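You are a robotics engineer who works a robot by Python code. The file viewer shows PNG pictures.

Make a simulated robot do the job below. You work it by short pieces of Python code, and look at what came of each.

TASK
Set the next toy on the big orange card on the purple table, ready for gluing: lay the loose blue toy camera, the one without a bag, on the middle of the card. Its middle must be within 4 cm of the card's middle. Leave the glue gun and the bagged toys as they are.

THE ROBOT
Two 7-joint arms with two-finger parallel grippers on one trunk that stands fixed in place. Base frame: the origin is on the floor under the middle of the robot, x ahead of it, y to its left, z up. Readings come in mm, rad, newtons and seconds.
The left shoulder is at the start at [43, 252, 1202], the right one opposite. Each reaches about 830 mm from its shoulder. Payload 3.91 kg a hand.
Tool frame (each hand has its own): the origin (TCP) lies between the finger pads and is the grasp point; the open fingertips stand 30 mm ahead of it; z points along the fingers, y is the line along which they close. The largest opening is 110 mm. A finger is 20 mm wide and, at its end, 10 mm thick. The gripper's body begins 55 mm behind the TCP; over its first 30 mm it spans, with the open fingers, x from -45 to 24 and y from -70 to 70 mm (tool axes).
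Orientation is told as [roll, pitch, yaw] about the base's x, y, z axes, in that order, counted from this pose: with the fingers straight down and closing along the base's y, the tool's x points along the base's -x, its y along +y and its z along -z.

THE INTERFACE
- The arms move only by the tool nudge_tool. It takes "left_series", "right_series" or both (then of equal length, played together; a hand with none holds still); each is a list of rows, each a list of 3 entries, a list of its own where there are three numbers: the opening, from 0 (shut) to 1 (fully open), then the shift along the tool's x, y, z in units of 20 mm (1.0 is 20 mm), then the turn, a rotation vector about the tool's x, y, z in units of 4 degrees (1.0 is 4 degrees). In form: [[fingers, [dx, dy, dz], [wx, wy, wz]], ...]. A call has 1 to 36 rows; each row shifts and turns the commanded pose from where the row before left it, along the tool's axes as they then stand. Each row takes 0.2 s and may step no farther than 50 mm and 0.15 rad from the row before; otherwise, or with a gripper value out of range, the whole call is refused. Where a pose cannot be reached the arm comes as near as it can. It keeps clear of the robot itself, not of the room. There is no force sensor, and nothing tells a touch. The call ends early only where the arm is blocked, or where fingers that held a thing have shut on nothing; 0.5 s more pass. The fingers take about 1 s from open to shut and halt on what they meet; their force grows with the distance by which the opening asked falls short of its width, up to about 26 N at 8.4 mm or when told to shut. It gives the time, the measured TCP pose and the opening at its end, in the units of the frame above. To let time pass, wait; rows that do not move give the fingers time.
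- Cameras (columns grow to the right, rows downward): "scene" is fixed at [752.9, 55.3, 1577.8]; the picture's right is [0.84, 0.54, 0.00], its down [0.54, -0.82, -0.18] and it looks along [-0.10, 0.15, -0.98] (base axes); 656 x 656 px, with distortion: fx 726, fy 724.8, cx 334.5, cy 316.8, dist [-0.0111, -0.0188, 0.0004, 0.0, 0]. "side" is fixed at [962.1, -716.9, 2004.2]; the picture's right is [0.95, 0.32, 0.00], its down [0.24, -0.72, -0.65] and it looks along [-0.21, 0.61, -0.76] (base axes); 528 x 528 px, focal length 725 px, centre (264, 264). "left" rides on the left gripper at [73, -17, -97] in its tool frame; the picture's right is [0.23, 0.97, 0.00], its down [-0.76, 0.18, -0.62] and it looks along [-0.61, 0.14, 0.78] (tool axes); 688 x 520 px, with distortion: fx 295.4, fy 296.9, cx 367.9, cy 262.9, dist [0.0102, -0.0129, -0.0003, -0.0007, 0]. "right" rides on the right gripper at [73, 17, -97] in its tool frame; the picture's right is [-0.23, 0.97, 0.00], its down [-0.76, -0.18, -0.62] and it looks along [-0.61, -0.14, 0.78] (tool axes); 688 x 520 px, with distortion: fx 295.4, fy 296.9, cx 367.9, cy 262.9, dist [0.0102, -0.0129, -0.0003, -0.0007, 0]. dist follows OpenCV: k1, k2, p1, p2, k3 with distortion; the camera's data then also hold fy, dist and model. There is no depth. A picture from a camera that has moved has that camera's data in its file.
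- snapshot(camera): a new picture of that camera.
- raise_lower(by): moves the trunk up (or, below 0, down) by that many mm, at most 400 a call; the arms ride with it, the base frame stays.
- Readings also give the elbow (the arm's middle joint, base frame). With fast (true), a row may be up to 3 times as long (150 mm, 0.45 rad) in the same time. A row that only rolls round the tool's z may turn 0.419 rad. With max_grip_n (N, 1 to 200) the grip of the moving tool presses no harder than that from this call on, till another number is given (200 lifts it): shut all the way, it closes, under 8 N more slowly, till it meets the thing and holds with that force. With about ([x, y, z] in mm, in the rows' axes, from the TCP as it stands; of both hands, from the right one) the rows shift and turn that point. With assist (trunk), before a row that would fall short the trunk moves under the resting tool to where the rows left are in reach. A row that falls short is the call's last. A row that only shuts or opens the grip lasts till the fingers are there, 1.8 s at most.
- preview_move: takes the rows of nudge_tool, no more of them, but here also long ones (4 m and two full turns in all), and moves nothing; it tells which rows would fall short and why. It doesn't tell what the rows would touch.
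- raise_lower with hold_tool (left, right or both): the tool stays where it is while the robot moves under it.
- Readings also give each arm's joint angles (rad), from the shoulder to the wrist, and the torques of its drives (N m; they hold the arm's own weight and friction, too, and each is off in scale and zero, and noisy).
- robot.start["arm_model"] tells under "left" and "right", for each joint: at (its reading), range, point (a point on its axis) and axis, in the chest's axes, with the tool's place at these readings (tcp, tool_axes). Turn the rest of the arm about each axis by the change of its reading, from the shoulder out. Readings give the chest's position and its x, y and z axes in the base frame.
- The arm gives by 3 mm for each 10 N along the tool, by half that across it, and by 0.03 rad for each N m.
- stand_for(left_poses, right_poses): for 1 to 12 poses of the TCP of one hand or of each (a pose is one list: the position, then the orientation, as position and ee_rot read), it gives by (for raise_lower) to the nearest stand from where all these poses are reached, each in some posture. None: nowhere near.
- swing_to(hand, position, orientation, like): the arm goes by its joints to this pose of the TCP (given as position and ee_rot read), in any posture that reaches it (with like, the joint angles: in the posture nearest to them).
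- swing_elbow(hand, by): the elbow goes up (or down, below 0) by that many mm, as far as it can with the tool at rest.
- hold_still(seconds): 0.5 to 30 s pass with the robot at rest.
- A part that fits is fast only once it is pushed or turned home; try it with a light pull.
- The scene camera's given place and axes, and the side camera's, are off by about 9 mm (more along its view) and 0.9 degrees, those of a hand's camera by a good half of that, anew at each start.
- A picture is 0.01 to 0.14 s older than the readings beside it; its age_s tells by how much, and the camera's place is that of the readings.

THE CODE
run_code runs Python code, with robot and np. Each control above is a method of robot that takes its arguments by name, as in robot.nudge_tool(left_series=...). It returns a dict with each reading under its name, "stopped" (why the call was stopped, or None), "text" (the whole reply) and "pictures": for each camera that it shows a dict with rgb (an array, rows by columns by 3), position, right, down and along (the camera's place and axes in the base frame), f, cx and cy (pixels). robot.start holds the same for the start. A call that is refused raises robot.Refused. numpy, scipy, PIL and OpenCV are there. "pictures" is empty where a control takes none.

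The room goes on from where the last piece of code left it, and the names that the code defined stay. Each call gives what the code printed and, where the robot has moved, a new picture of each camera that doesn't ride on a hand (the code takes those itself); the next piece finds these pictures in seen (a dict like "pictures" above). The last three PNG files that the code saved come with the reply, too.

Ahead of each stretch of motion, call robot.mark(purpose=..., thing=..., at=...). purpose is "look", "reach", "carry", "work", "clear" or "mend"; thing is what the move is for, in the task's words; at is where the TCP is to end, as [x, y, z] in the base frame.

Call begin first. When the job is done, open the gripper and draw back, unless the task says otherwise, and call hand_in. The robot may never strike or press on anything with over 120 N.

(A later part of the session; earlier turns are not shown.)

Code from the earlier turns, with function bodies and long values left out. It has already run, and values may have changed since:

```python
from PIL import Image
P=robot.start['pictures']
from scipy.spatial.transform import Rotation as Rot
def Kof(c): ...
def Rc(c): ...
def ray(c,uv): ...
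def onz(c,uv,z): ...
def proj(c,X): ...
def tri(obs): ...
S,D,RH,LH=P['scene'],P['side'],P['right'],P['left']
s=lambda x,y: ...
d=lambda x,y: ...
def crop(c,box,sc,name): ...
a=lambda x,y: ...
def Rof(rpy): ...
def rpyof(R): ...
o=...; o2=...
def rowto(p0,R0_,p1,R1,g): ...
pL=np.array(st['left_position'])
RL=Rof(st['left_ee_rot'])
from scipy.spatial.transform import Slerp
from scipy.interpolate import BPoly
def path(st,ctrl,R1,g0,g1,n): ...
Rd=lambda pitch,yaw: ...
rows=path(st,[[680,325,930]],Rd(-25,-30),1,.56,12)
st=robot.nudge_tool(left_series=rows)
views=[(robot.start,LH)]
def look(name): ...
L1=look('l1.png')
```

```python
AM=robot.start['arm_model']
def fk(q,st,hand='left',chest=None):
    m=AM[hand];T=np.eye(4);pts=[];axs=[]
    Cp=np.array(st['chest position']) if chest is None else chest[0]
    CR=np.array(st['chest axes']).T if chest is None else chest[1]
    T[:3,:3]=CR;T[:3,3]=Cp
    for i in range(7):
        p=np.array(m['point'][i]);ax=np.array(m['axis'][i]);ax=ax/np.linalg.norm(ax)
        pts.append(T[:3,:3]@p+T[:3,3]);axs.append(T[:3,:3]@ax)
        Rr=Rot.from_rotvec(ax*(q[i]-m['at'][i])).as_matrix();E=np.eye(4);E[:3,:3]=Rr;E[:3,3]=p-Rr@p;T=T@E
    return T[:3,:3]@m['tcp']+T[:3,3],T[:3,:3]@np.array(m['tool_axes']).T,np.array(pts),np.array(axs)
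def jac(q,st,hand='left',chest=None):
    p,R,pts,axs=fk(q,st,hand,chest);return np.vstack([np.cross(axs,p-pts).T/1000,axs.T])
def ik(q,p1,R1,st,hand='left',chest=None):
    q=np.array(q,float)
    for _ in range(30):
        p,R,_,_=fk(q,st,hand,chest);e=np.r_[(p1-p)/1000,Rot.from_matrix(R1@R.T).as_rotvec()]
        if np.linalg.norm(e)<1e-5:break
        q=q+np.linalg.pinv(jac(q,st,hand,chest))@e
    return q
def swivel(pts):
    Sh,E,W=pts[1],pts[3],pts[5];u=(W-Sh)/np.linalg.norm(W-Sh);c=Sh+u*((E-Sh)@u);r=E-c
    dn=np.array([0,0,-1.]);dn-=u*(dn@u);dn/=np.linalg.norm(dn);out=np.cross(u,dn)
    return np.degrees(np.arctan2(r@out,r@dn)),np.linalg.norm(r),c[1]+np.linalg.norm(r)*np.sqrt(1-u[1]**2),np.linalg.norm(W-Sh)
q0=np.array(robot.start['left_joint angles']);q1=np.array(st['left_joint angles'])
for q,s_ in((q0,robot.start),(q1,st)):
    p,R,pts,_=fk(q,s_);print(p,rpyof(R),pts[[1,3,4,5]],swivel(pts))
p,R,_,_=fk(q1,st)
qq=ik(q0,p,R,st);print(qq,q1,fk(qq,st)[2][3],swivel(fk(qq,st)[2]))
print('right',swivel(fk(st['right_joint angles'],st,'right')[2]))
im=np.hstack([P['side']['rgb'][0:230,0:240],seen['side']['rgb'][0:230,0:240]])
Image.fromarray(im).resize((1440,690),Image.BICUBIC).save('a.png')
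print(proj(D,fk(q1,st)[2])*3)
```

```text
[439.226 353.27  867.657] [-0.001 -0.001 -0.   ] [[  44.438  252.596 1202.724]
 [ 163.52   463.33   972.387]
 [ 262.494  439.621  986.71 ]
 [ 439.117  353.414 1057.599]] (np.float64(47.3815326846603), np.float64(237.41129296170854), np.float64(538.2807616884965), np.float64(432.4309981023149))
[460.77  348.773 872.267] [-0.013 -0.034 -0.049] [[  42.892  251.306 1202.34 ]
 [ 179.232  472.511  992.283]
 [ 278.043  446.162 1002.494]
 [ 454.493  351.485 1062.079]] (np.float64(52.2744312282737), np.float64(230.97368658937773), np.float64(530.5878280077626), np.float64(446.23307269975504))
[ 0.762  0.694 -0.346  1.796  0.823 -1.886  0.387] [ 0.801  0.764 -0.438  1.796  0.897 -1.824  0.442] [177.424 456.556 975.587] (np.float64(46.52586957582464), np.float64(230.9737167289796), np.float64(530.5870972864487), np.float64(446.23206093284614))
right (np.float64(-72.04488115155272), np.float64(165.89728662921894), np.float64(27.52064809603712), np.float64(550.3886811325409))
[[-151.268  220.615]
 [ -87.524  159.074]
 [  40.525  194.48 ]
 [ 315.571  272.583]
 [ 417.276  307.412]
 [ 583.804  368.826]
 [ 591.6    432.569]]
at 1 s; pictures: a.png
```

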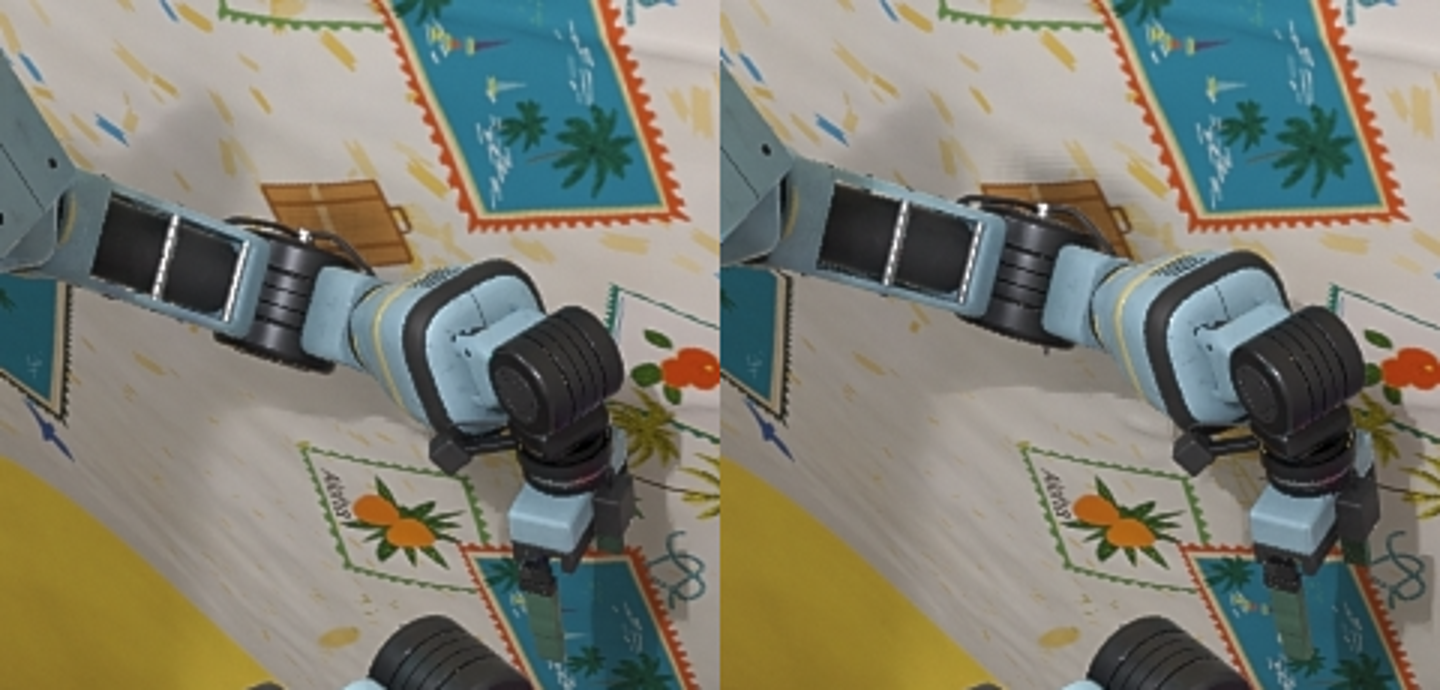

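```python
def rows_from(st,poses):
    p=np.array(st['left_position'],float);R=Rof(st['left_ee_rot']);rows=[]
    for q,Rq,g in poses:
        rows.append(rowto(p,R,q,Rq,g));p,R=np.array(q,float),Rq
    return rows
def plan2(st):
    p=np.array(st['left_position'],float);R=Rof(st['left_ee_rot'])
    B=BPoly(np.array([p,[565,255,875],[690,250,925]])[:,None,:],[0,1])
    sl=Slerp([0,1],Rot.from_matrix([R,Rd(-27,-12)]))
    us=[.15,.32,.48,.63,.76,.87,.95,1];ws=[.22,.44,.62,.76,.86,.93,.98,1]
    return [(B(u),sl(w).as_matrix(),.88+(.56-.88)*u) for u,w in zip(us,ws)]
def addsw(q,p,R,deg,st,chest=None):
    for _ in range(4):
        n=np.linalg.svd(jac(q,st,'left',chest))[2][-1];s0=swivel(fk(q,st,'left',chest)[2])[0];ds=(swivel(fk(q+n*1e-3,st,'left',chest)[2])[0]-s0)/1e-3
        q=ik(q+n*deg/4/ds,p,R,st,'left',chest)
    return q
for pre in (0,-8):
 for rate in (0,4,8):
    q=addsw(q1,*fk(q1,st)[:2],pre,st);out=[(round(fk(q,st)[2][3][1]),round(fk(q,st)[2][3][2]),round(float(q[5]),2))]
    for p,R,g in plan2(st):
        q=ik(q,p,R,st);q=addsw(q,p,R,rate,st);out.append((round(fk(q,st)[2][3][1]),round(float(q[5]),2)))
    print(pre,rate,out)
print(swivel(fk(q,st)[2]))
rows=rows_from(st,plan2(st));print([(round(np.linalg.norm(r[1])*20),round(np.radians(np.linalg.norm(r[2])*4),3)) for r in rows])
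print(robot.preview_move(left_series=rows)['text'])
```

```text
0 0 [(473, 992, -1.82), (455, -1.76), (435, -1.68), (416, -1.61), (399, -1.54), (383, -1.48), (370, -1.43), (360, -1.39), (352, -1.37)]
0 4 [(473, 992, -1.82), (465, -1.72), (454, -1.61), (443, -1.5), (432, -1.41), (421, -1.33), (410, -1.26), (402, -1.2), (396, -1.15)]
0 8 [(473, 992, -1.82), (475, -1.67), (470, -1.52), (464, -1.39), (454, -1.26), (442, -1.14), (428, -1.03), (414, -0.94), (402, -0.86)]
-8 0 [(450, 969, -1.91), (433, -1.83), (415, -1.74), (398, -1.66), (382, -1.59), (368, -1.52), (355, -1.47), (346, -1.43), (340, -1.4)]
-8 4 [(450, 969, -1.91), (445, -1.8), (437, -1.68), (428, -1.57), (419, -1.47), (410, -1.39), (400, -1.31), (394, -1.25), (390, -1.2)]
-8 8 [(450, 969, -1.91), (456, -1.76), (456, -1.6), (452, -1.46), (445, -1.33), (436, -1.21), (425, -1.11), (415, -1.01), (405, -0.93)]
(np.float64(94.86221247183232), np.float64(145.1811600367332), np.float64(405.14546863914893), np.float64(573.3385984105807))
[(41, np.float64(0.103)), (45, np.float64(0.103)), (41, np.float64(0.084)), (38, np.float64(0.065)), (33, np.float64(0.047)), (29, np.float64(0.033)), (21, np.float64(0.023)), (13, np.float64(0.009))]
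every row is in reach
at 1 s; pictures: scene, side
```

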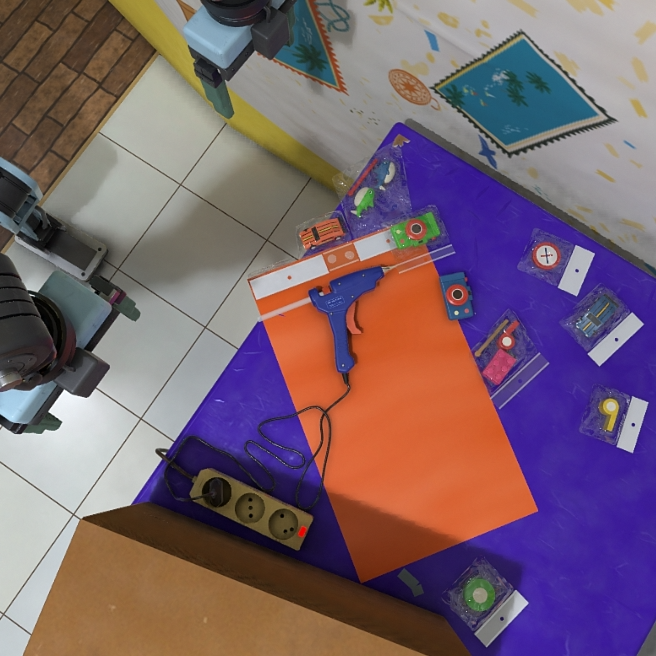

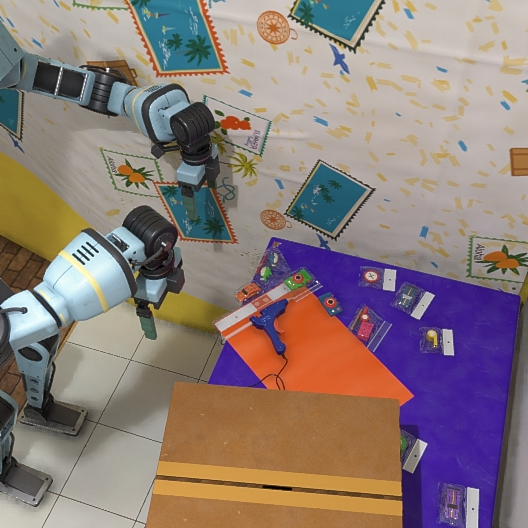

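```python
robot.mark(purpose='mend',thing='left elbow clear of the wall',at=[float(v) for v in st['left_position']])
st=robot.swing_elbow(hand='left',by=-22);print(st['stopped'],st['left_elbow'],st['left_joint angles'])
if st['stopped'] is None and st['left_elbow'][1]<465:
    robot.mark(purpose='reach',thing='loose blue toy camera',at=[690,250,925])
    st=robot.nudge_tool(left_series=rows_from(st,plan2(st)));print(st['text'])
    print(swivel(fk(st['left_joint angles'],st)[2]))
    L2=look('l2.png')
```

```text
None [176.3, 456.4, 975.9] [0.757, 0.691, -0.342, 1.796, 0.819, -1.887, 0.384]
clock: 4.2
left_position: [689.6, 249.9, 927.4]
left_ee_rot: [0.002, -0.471, -0.208]
left_finger_gap: 63.1
left_joint angles: [1.267, 0.34, -0.56, 1.134, 0.611, -1.389, 0.12]
left_joint torques: [19.2, 2.46, 4.47, 6.38, -0.11, 0.35, -0.03]
left_elbow: [315.8, 347.9, 1032.8]
right_position: [525.4, 0.3, 931.1]
right_ee_rot: [0.001, -0.001, -0.001]
right_finger_gap: 110.3
right_joint angles: [1.604, 0.12, -1.36, 1.276, 1.234, -1.644, 1.112]
right_joint torques: [16.39, -3.92, 8.31, 2.56, 0.0, -0.37, -0.03]
right_elbow: [360.1, -262.3, 1107.2]
left joints allow a turn about the tool's z of: [3.316, -3.491]
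trunk travel left (down, up): [-459.0, 56.0]
chest position: [23.9, -0.6, 1209.4]
chest axes: [[0.9445, 0.0, -0.3285], [0.0, 1.0, 0.0], [0.3285, 0.0, 0.9445]]
(np.float64(37.242979035816205), np.float64(146.25237417783234), np.float64(405.6521158412985), np.float64(572.2730192858626))
at 4 s; pictures: scene, side, l2.png
```

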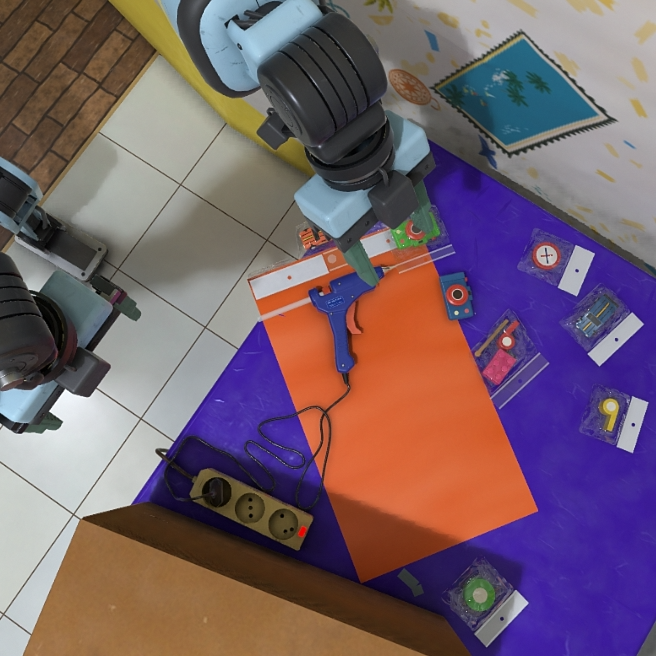

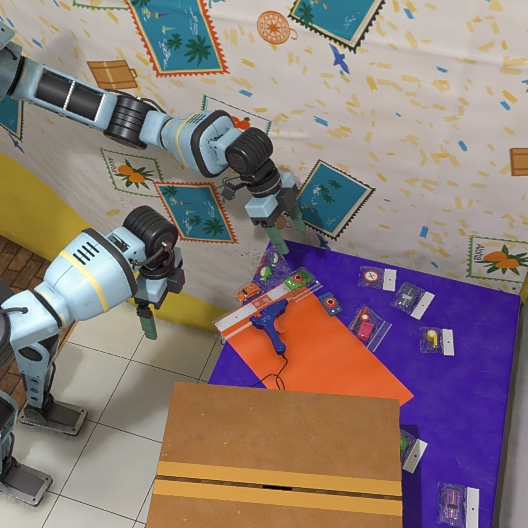

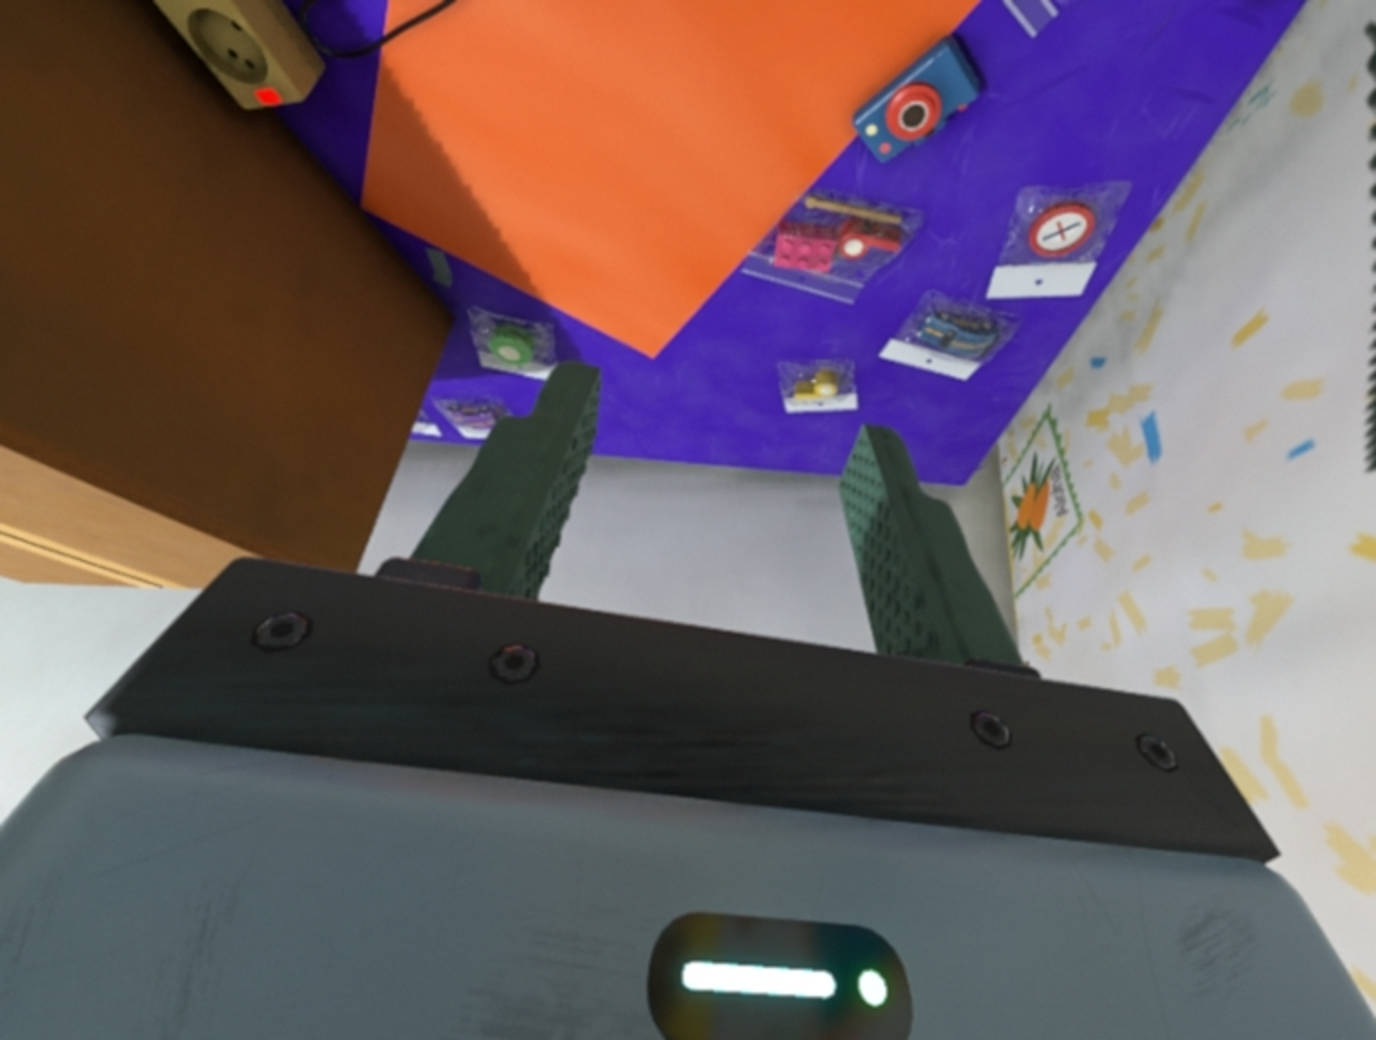

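```python
robot.mark(purpose='reach',thing='loose blue toy camera',at=[690,250,927])
st=robot.raise_lower(by=-200,hold_tool='both');print(st['text'])
print(swivel(fk(st['left_joint angles'],st)[2]),fk(st['right_joint angles'],st,'right')[2])
```

```text
clock: 7.8
left_position: [689.8, 251.4, 926.3]
left_ee_rot: [0.003, -0.479, -0.208]
left_finger_gap: 63.1
left_joint angles: [1.785, 0.38, -0.461, 1.415, 0.698, -1.869, 0.223]
left_joint torques: [18.67, 1.63, 4.55, 4.97, -0.1, 0.38, -0.05]
left_elbow: [384.8, 364.5, 899.3]
right_position: [525.1, -0.5, 933.5]
right_ee_rot: [0.001, -0.001, -0.001]
right_finger_gap: 110.3
right_joint angles: [2.14, 0.106, -1.108, 1.447, 1.45, -2.016, 1.3]
right_joint torques: [15.25, -2.5, 8.08, 0.74, -0.08, -0.28, -0.08]
right_elbow: [424.2, -260.2, 995.8]
trunk travel left (down, up): [-259.0, 256.0]
chest position: [71.2, 0.4, 1011.9]
chest axes: [[0.8113, 0.0, -0.5847], [0.0, 1.0, 0.0], [0.5847, 0.0, 0.8113]]
(np.float64(33.34582804175904), np.float64(184.77304230683964), np.float64(445.70211552323485), np.float64(525.7124408343459)) [[  87.426 -181.6   1000.206]
 [  87.426 -251.6   1000.206]
 [ 186.593 -262.137  994.706]
 [ 421.452 -260.173  995.078]
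 [ 474.267 -181.107 1034.22 ]
 [ 524.599    0.603 1124.128]
 [ 524.525    0.593 1069.099]]
at 8 s; pictures: scene, side
```

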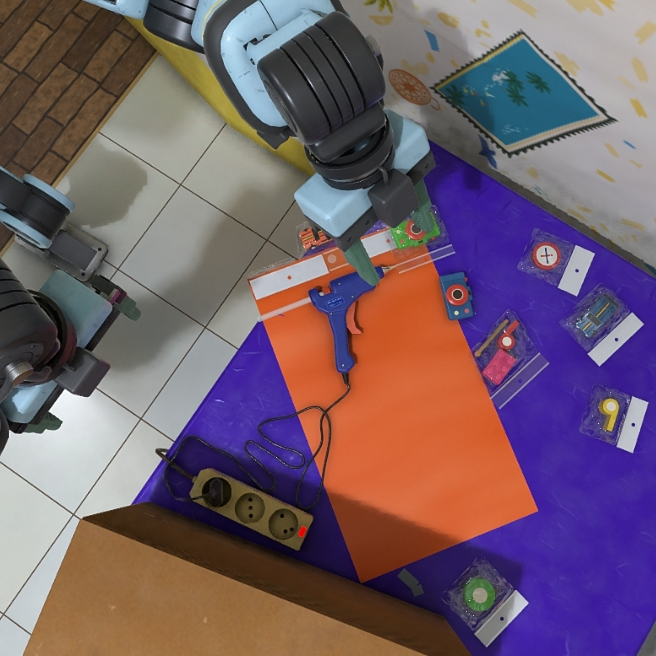

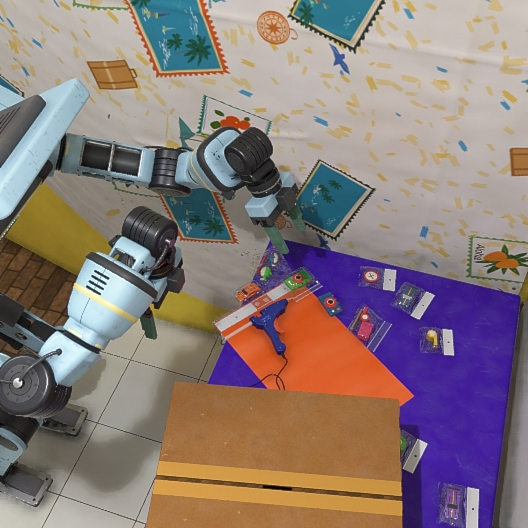

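```python
robot.mark(purpose='reach',thing='loose blue toy camera',at=[690,251,756])
st=robot.raise_lower(by=-170);print(st['text'])
print(swivel(fk(st['left_joint angles'],st)[2]),fk(st['right_joint angles'],st,'right')[2])
L3=look('l3.png')
```

```text
clock: 10.4
left_position: [689.3, 252.4, 756.5]
left_ee_rot: [0.005, -0.478, -0.208]
left_finger_gap: 63.1
left_joint angles: [1.881, 0.41, -0.394, 1.642, 0.721, -2.011, 0.298]
left_joint torques: [18.2, 2.17, 4.95, 4.19, -0.03, 0.28, -0.1]
left_elbow: [423.2, 375.0, 698.8]
right_position: [524.5, -0.1, 761.9]
right_ee_rot: [0.001, -0.003, -0.001]
right_finger_gap: 110.3
right_joint angles: [2.337, 0.148, -1.129, 1.63, 1.567, -2.009, 1.478]
right_joint torques: [14.71, -1.2, 8.56, -0.5, -0.08, -0.3, -0.07]
right_elbow: [470.4, -273.5, 819.8]
trunk travel left (down, up): [-89.0, 426.0]
chest position: [122.6, 0.1, 831.9]
chest axes: [[0.7012, 0.0, -0.713], [0.0, 1.0, 0.0], [0.713, 0.0, 0.7012]]
(np.float64(31.613003655683436), np.float64(213.23222837044767), np.float64(474.12827753690954), np.float64(480.4825060451298)) [[ 136.624 -181.9    817.64 ]
 [ 136.624 -251.9    817.64 ]
 [ 235.374 -266.598  814.907]
 [ 470.029 -274.209  821.231]
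 [ 508.384 -188.44   863.008]
 [ 526.418   -0.178  951.705]
 [ 526.431   -0.176  896.676]]
at 10 s; pictures: scene, side, l3.png
```

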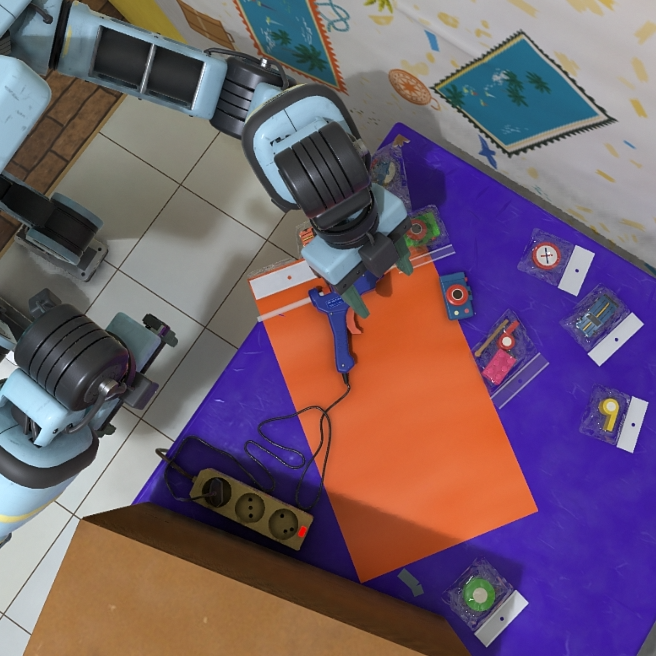

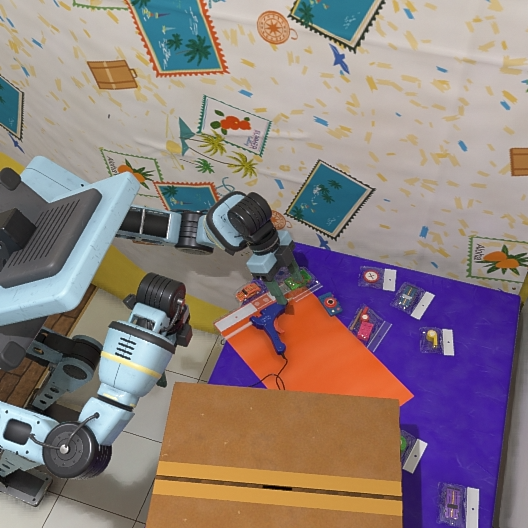

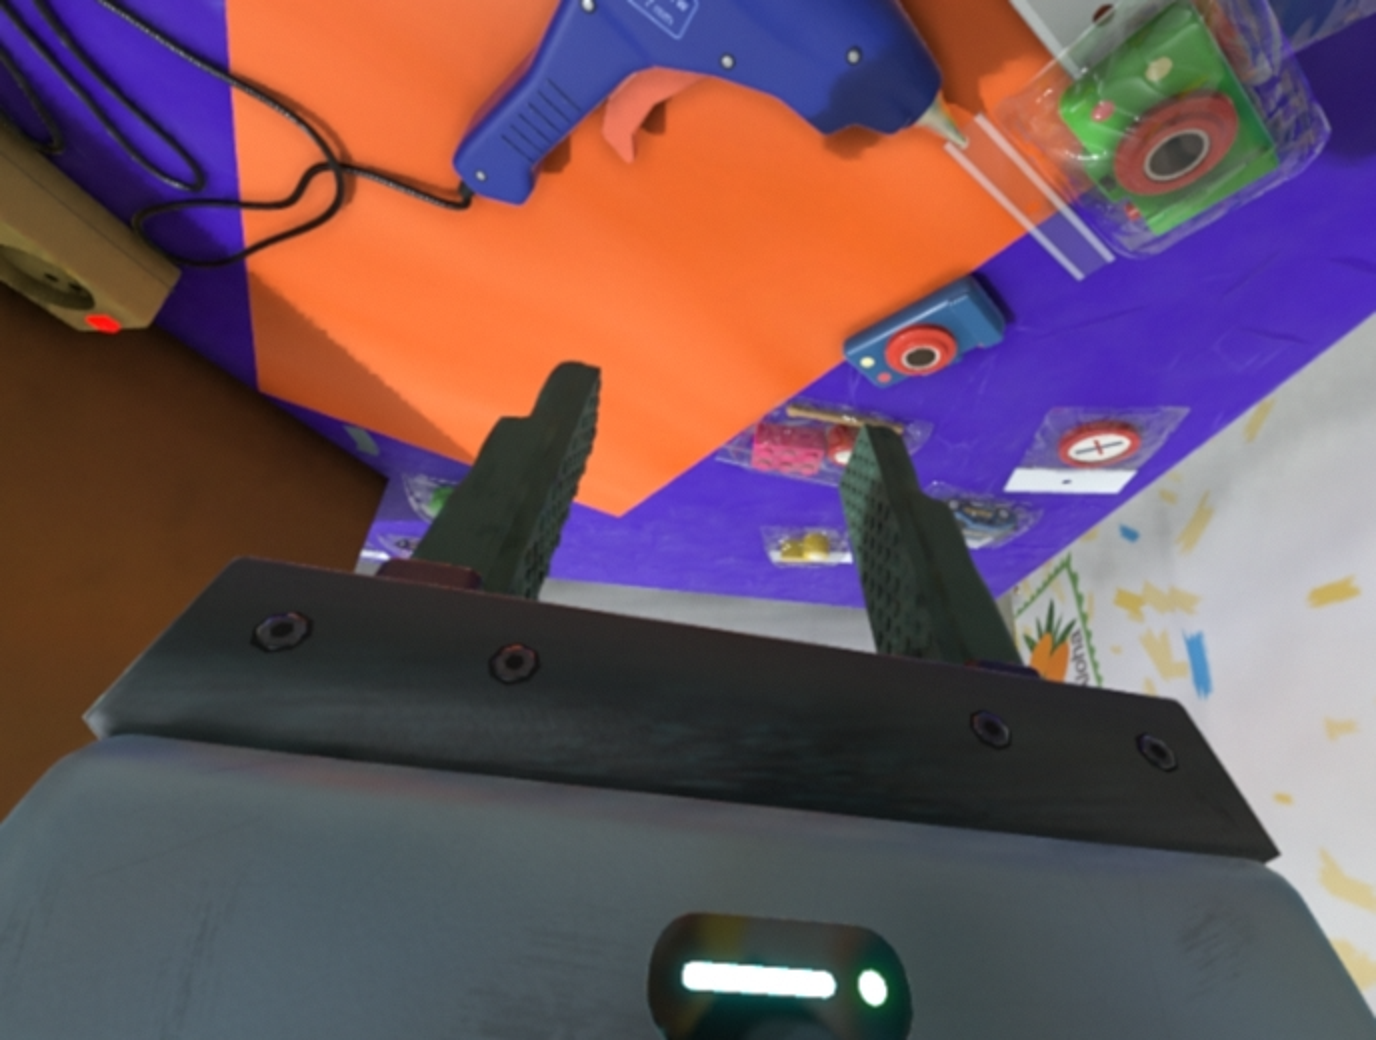

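```python
crop(L2,(415,0,555,160),8,'a.png');crop(L3,(410,110,580,260),8,'b.png')
h=s
for k,o in {'lens':[(L2,h(914,116)),(L3,h(922,356))],'ydot':[(L2,h(871,130)),(L3,h(866,362))],'c3':[(L2,h(653,358)),(L3,h(620,516))],'c2':[(L2,h(362,207)),(L3,h(259,390))],'chole':[(L2,h(1038,282)),(L3,h(1066,481))],'zip':[(L2,h(1034,36)),(L3,h(1081,278))]}.items(): print(k,tri(o))
crop(L3,(250,160,490,340),5,'c.png')
R=Rof(st['left_ee_rot']);p=np.array(st['left_position'])
for x in (10,-10):
  for y in (-31.5,31.5): print(x,y,(proj(L3,p+R@[x,y,30])+.5-[250,160])*5)
```

```text
lens (array([781.465, 317.715, 629.401]), [0.0, 0.0])
ydot (array([792.804, 296.01 , 625.253]), [0.3, 0.3])
c3 (array([1020.398,  136.9  ,  609.579]), [0.4, 0.4])
c2 (array([875.277, -60.602, 613.59 ]), [0.1, 0.1])
chole (array([901.211, 440.592, 612.067]), [0.2, 0.2])
zip (array([747.821, 370.02 , 614.752]), [0.2, 0.2])
10 -31.5 [[308.797 136.774]]
10 31.5 [[953.558 276.204]]
-10 -31.5 [[286.757 321.068]]
-10 31.5 [[882.548 439.134]]
at 10 s; pictures: a.png, b.png, c.png
```

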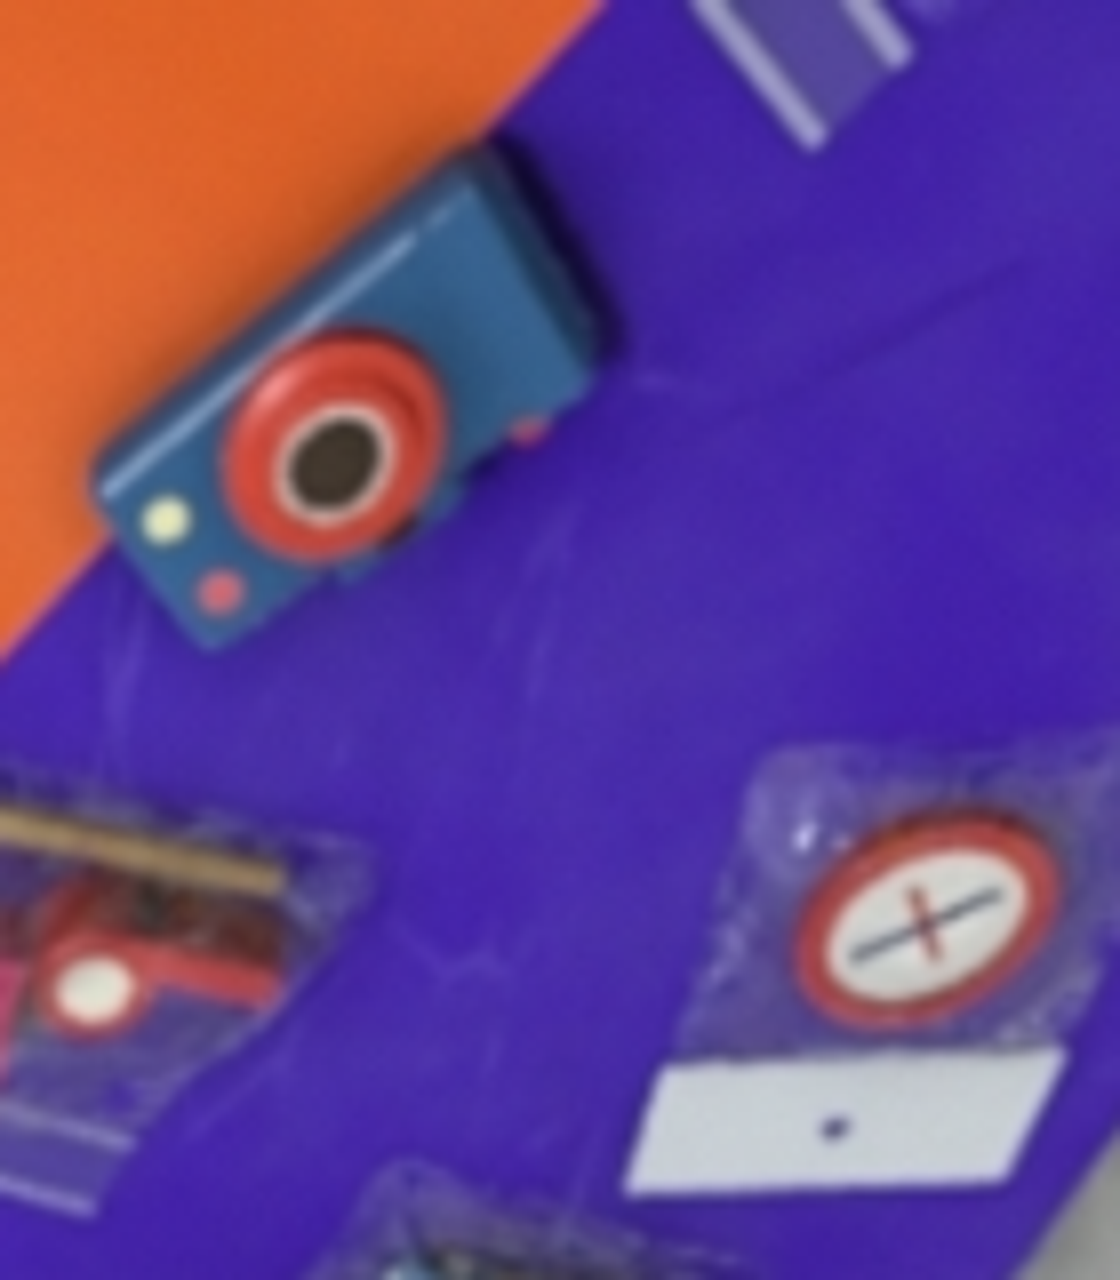

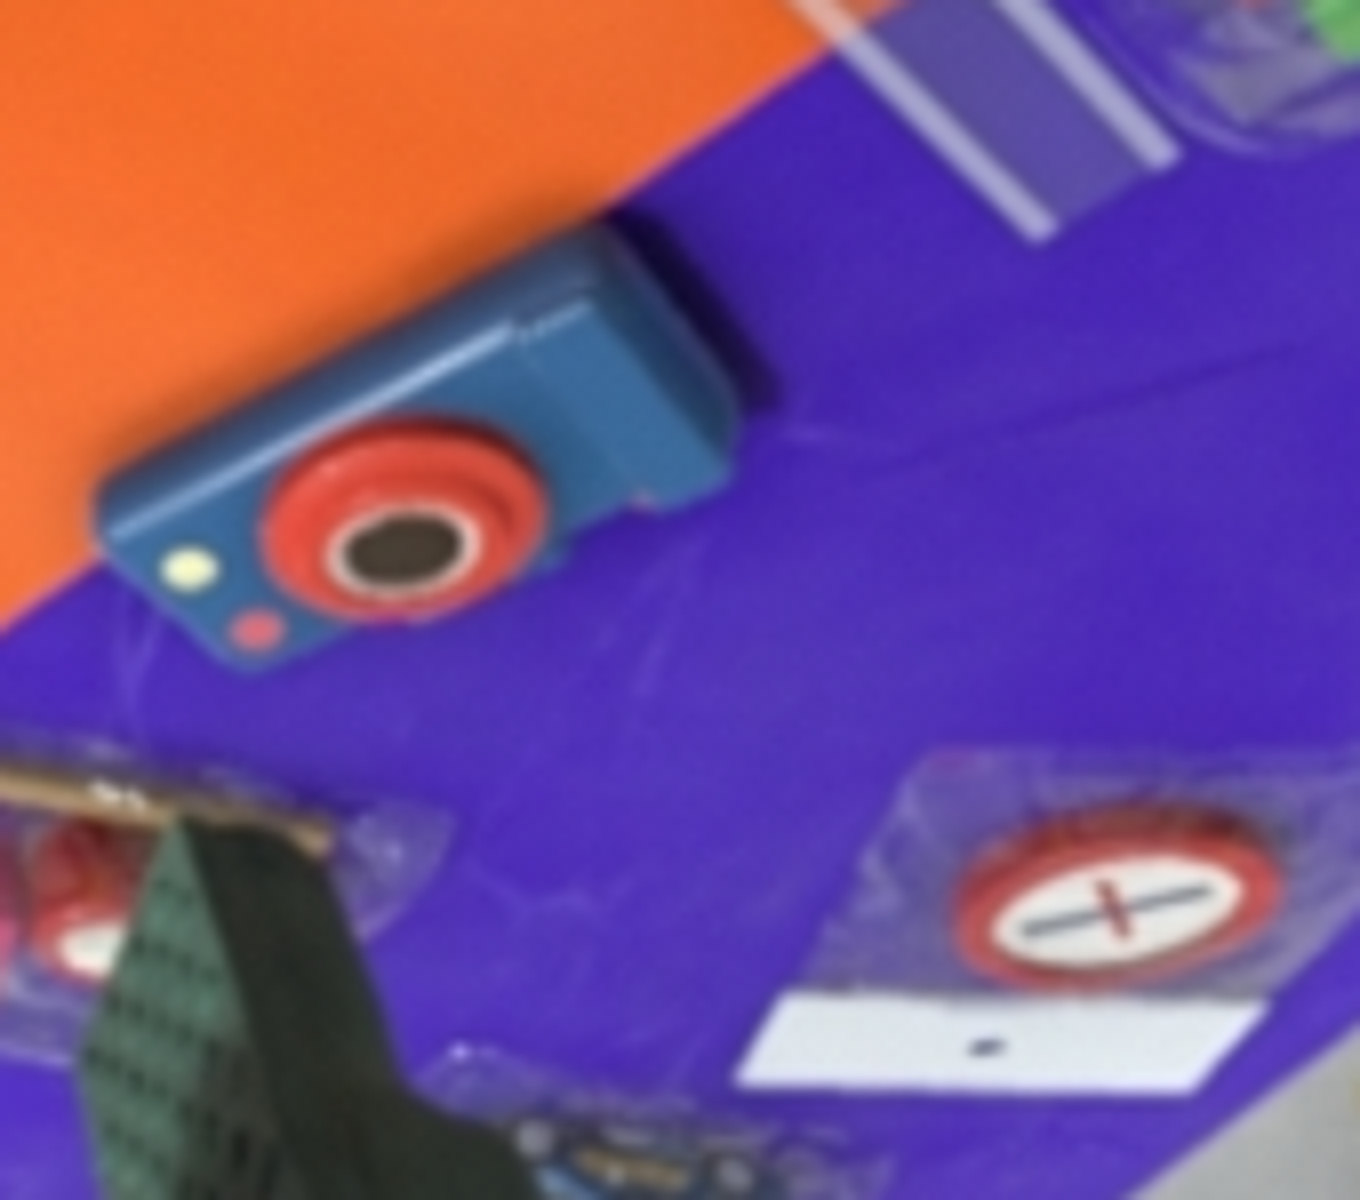

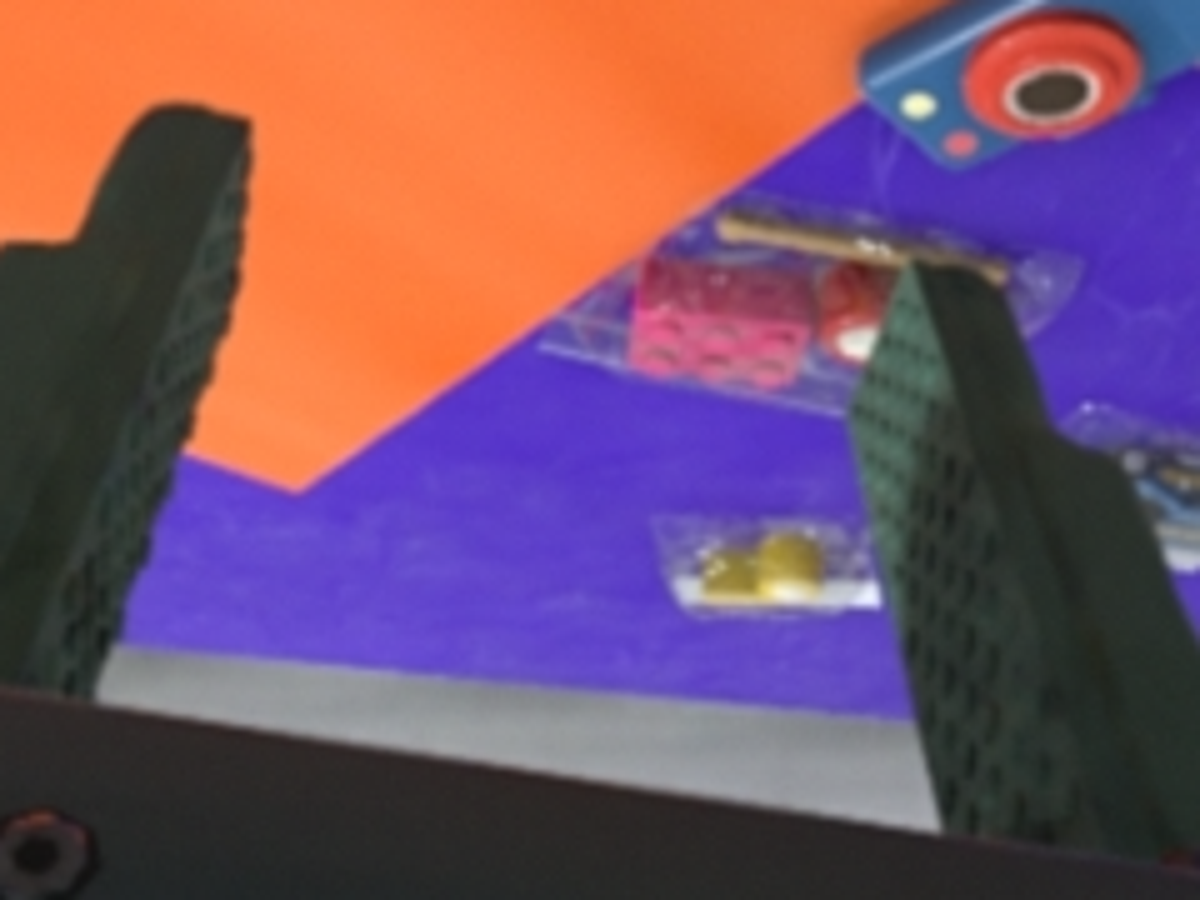

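```python
from scipy.optimize import least_squares
def cp(x0,y0,sc): return lambda x,y:(x0+(x+.5)/sc-.5,y0+(y+.5)/sc-.5)
a2=cp(415,0,8);a3=cp(410,110,8);c3=cp(250,160,5);rr=cp(480,50,4);db=cp(300,275,16)
cams={'S':(S,'S'),'D':(D,'D'),'R':(RH,'R'),'L0':(LH,'L'),'L1':(L1,'L'),'L2':(L2,'L'),'L3':(L3,'L')}
sts={'L0':views[0][0],'L1':views[1][0],'L2':views[2][0],'L3':views[3][0]}
obs={
'lens':{'S':a(475,444),'D':db(487,430),'R':rr(486,720),'L2':a2(335,463),'L3':a3(403,548)},
'ydot':{'S':a(465,629),'D':db(528,577),'R':rr(415,747),'L2':a2(166,520),'L3':a3(189,567)},
'pdot':{'S':a(567,608),'D':db(613,544),'R':rr(436,763),'L2':a2(221,592),'L3':a3(258,629)},
'glens':{'S':s(832,457),'D':d(432,270),'R':rr(700,471),'L0':(339,291),'L1':h(710,544),'L3':h(1176,157)},
'compass':{'S':s(1094,511),'D':d(724,264),'R':rr(717,796),'L2':a2(926,924),'L3':a3(1115,910)},
'T_chole':{'S':s(1154,541),'D':d(800,279),'R':rr(686,867),'L2':a2(835,1129),'L3':a3(986,1047)},
'T_ch1':{'S':s(1152,592),'R':rr(603,907),'L2':a2(623,1196),'L3':a3(733,1086)},
'T_ch2':{'S':s(1190,505),'R':rr(766,868),'L2':a2(1006,1182),'L3':a3(1194,1094)},
'zip':{'S':a(457,27),'R':rr(630,603),'L2':a2(812,154),'L3':a3(1040,246)},
'T_c1':{'S':s(497,560),'D':d(97,457),'R':rr(171,88),'L1':h(446,292)},
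'T_c2':{'S':s(724,1165),'R':(380,301),'L2':h(362,207),'L3':h(259,390)},
'T_c3':{'S':s(1075,1021),'D':d(896,744),'L2':h(653,358),'L3':c3(299,493)},
'sw':{'S':s(605,1063),'L1':h(169,569),'L2':h(267,96),'L3':h(103,323)},
'T_bhole':{'S':s(1232,679),'D':d(932,381),'L2':h(929,361)},
'stamp':{'S':s(694,188),'D':d(190,133),'L0':(484,145),'L1':h(1004,228)},
}
fing=[('L3',1,-1,c3(248,120)),('L3',1,1,c3(912,260)),('L3',-1,1,c3(850,405)),('L1',1,-1,h(524,351)),('L1',1,1,h(926,437)),('L1',-1,1,h(899,492))]
def adj(c,e):
    c=dict(c);M=Rc(c);c['position']=np.array(c['position'])+M.T@e[:3];M=Rot.from_rotvec(np.radians(e[3:])).as_matrix()@M
    c['right'],c['down'],c['along']=M;return c
def BA():
    names=list(obs);G=['S','D','R','L'];Ls=[k for k in cams if k[0]=='L']
    X0=np.array([tri([(cams[k][0],uv) for k,uv in obs[n].items()])[0] for n in names])
    def un(x):
        E=dict(zip(G,x[:24].reshape(4,6)));N=dict(zip(Ls,x[27:27+6*len(Ls)].reshape(-1,6)))
        C={k:adj(c,E[g]+N.get(k,0)) for k,(c,g) in cams.items()}
        return E,N,C,x[24],x[25],x[26],dict(zip(names,x[27+6*len(Ls):].reshape(-1,3)))
    def res(x):
        E,N,C,zt,w,tz,X=un(x);r=[]
        for g in G: r+=list(E[g]/(np.array([5,5,9,.55,.55,.55]) if g in'SD' else np.array([3,3,4.5,.35,.35,.35])))
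        for k in Ls: r+=list(N[k]/[.5,.5,.5,.08,.08,.08])
        r+=[(w-9.5)/1,(tz-30)/.7]
        for n in names:
            for k,uv in obs[n].items(): r+=list((proj(C[k],X[n])[0]-uv)/.5)
            if n[:2]=='T_': r.append((X[n][2]-zt)/.7)
        for k,sx,sy,uv in fing:
            t=sts[k];Xf=np.array(t['left_position'])+Rof(t['left_ee_rot'])@[sx*w,sy*t['left_finger_gap']/2,tz]
            r+=list((proj(adj(cams[k][0],E['L']),Xf)[0]-uv)/1.2)
        return np.array(r)
    o=least_squares(res,np.r_[np.zeros(24),614,9.5,30,np.zeros(6*len(Ls)),X0.ravel()],loss='soft_l1')
    E,N,C,zt,w,tz,X=un(o.x);sd=np.sqrt(np.diag(np.linalg.inv(o.jac.T@o.jac)))
    print('rms',np.sqrt(np.mean(o.fun**2)),'max',abs(o.fun).max(),'zt',zt,sd[24],w,tz);print(E)
    for n in names: print(n,X[n])
    return E,C,zt,X
E,C,zt,X=BA()
cs=np.array([onz(C['S'],a(*p),X['ydot'][2]-1) for p in [(305,268),(537,218),(636,655),(412,697)]]);print(cs,cs.mean(0))
print('mid',(X['T_c1']+X['T_c3'])/2)
```

```text
rms 0.5519181799318245 max 2.651265683489091 zt 615.682748072368 1.7206713363951136 8.933987167732898 29.87972171533868
{'S': array([ 1.697,  5.391,  2.167, -0.087, -0.438,  0.356]), 'D': array([ 0.12 , -0.474, -5.52 ,  0.086, -0.212, -0.633]), 'R': array([-0.05 ,  2.269, -1.99 ,  0.171, -0.121,  0.022]), 'L': array([ 3.88 ,  2.09 ,  0.95 ,  0.409,  0.119, -0.064])}
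lens [785.348 321.088 631.612]
ydot [797.565 300.255 626.069]
pdot [807.588 310.333 625.924]
glens [691.494 367.506 634.218]
compass [859.668 438.683 619.393]
T_chole [905.554 444.54  615.26 ]
T_ch1 [922.355 412.519 616.216]
T_ch2 [913.788 480.434 615.732]
zip [753.145 374.13  616.484]
T_c1 [538.49  186.177 615.675]
T_c2 [879.79  -58.109 615.652]
T_c3 [1021.458  140.111  615.546]
sw [782.455 -43.309 650.349]
T_bhole [997.096 390.61  615.744]
stamp [468.127 545.512 494.073]
[[753.737 331.28  625.069]
 [776.267 354.482 625.069]
 [818.668 310.375 625.069]
 [796.643 289.025 625.069]] [786.329 321.29  625.069]
mid [779.974 163.144 615.611]
at 10 s; pictures: none, as the robot has not moved
```

```python
Rg=Rd(-17,-45.3)
toy=cs.mean(0)
tip=np.array([toy[0],toy[1],zt+1.8+9*np.sin(np.radians(17))])+Rg[:,1]*2.2
pg=tip-30*Rg[:,2];pre=pg-Rg[:,2]*32
print(pg,pre)
def plan(st,ctrl,R1,g0,g1,n,rp=1):
    p=np.array(st['left_position'],float);R=Rof(st['left_ee_rot'])
    B=BPoly(np.array([p]+[np.array(c,float) for c in ctrl])[:,None,:],[0,1])
    sl=Slerp([0,1],Rot.from_matrix([R,R1]));out=[]
    for i in range(1,n+1):
        t=i/n;u=min(1,t*t*(3-2*t));out.append((B(u),sl(u**rp).as_matrix(),g0+(g1-g0)*u))
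    return out
def sim(st,pl):
  for rate in (0,4,8):
    q=np.array(st['left_joint angles']);out=[];mx=[]
    for p,R,g in pl:
        q=ik(q,p,R,st)
        if abs(q[5])>1.6:q=addsw(q,p,R,rate,st)
        e=fk(q,st)[2];out.append((round(e[3][1]),round(float(q[5]),2)));mx.append(round(swivel(e)[2]))
    print(rate,out,e[3],q)
  print(mx)
pl=plan(st,[[770,290,735],pre],Rg,.56,.56,9,1.2);sim(st,pl)
place=pg+np.r_[(X['T_c1']+X['T_c3'])[:2]/2-toy[:2],0]
print(robot.preview_move(left_series=rows_from(st,pl+[(pg,Rg,.56),(pg+[0,0,55],Rg,0),(place+[0,0,55],Rg,0),(place,Rg,0)]))['text'])
```

```text
[781.723 329.072 648.803] [775.142 335.723 679.405]
0 [(375, -2.0), (376, -1.96), (377, -1.91), (378, -1.86), (377, -1.82), (376, -1.79), (374, -1.77), (372, -1.75), (371, -1.75)] [443.807 371.163 761.873] [ 2.102  0.41  -0.521  0.794  0.872 -1.749 -0.682]
4 [(387, -1.96), (399, -1.89), (407, -1.81), (411, -1.73), (412, -1.67), (410, -1.62), (407, -1.59), (401, -1.59), (398, -1.59)] [435.994 398.377 792.61 ] [ 2.226  0.529 -0.987  0.794  1.284 -1.595 -0.599]
8 [(399, -1.92), (418, -1.81), (431, -1.69), (436, -1.58), (427, -1.57), (417, -1.56), (409, -1.57), (403, -1.58), (400, -1.58)] [435.32  400.336 796.365] [ 2.242  0.538 -1.036  0.794  1.325 -1.578 -0.594]
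[473, 469, 462, 452, 442, 431, 420, 413, 410]
every row is in reach
at 10 s; pictures: scene, side
```

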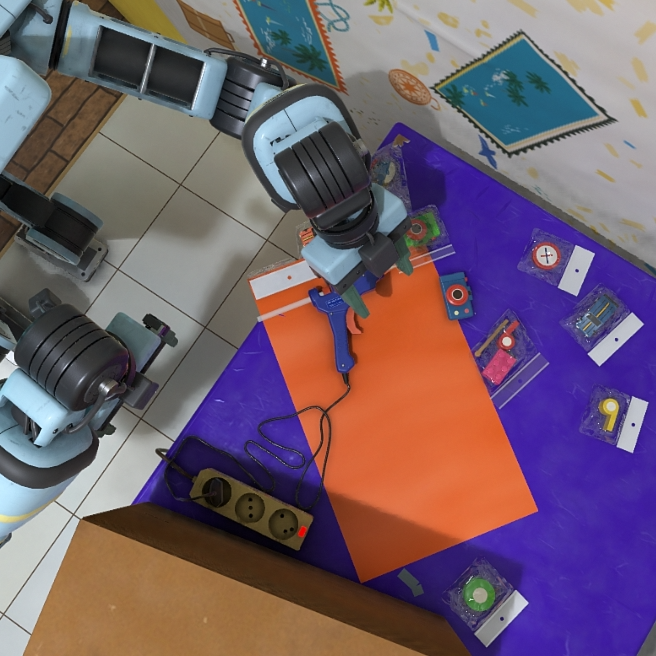

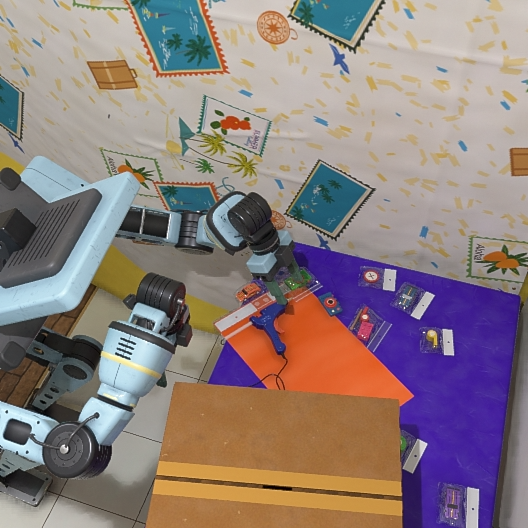

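```python
robot.mark(purpose='reach',thing='loose blue toy camera',at=pre.tolist())
st=robot.nudge_tool(left_series=rows_from(st,pl));print(st['text'])
L4=look('l4.png');crop(L4,(270,90,470,290),6,'a.png')
C4=adj(L4,E['L'])
for n in X: print(n,(proj(C4,X[n])[0]+.5)*2-.5,(proj(C4,X[n])[0]+.5-[270,90])*6-.5)
```

```text
clock: 12.5
left_position: [776.3, 333.1, 679.7]
left_ee_rot: [-0.004, -0.302, -0.798]
left_finger_gap: 63.1
left_joint angles: [2.126, 0.436, -0.621, 0.787, 0.969, -1.716, -0.663]
left_joint torques: [20.89, 2.47, 4.38, 6.35, 0.13, 0.09, -0.05]
left_elbow: [442.4, 375.8, 766.6]
right_position: [524.6, 0.0, 761.7]
right_ee_rot: [0.001, -0.001, -0.001]
right_finger_gap: 110.3
right_joint angles: [2.339, 0.147, -1.129, 1.628, 1.569, -2.011, 1.477]
right_joint torques: [14.53, -1.51, 8.49, -0.13, -0.03, -0.34, -0.05]
right_elbow: [470.4, -273.5, 819.8]
left joints allow a turn about the tool's z of: [2.269, -3.84]
trunk travel left (down, up): [-89.0, 426.0]
chest position: [121.3, 0.1, 831.9]
chest axes: [[0.701, -0.0001, -0.7132], [0.0, 1.0, -0.0001], [0.7132, 0.0, 0.701]]
lens [723.671 391.995] [552.013 636.985]
ydot [691.843 430.541] [456.528 752.623]
pdot [736.893 438.935] [591.68  777.805]
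glens [ 607.572 -210.337] [  203.717 -1170.01 ]
compass [1237.56   379.206] [2093.679  598.618]
T_chole [1252.025  458.942] [2137.076  837.826]
T_ch1 [1142.503  515.182] [1808.508 1006.547]
T_ch2 [1395.345  439.007] [2567.035  778.021]
zip [853.571 141.956] [ 941.714 -113.132]
T_c1 [5576.597 3221.494] [15110.792  9125.481]
T_c2 [358.071 663.688] [-544.787 1452.063]
T_c3 [702.418 691.954] [ 488.254 1536.862]
sw [174.5   657.779] [-1095.501  1434.337]
T_bhole [1101.723  609.354] [1686.168 1289.061]
stamp [ 1239.141 -9088.615] [  2098.424 -27804.844]
at 13 s; pictures: scene, side, l4.png, a.png
```

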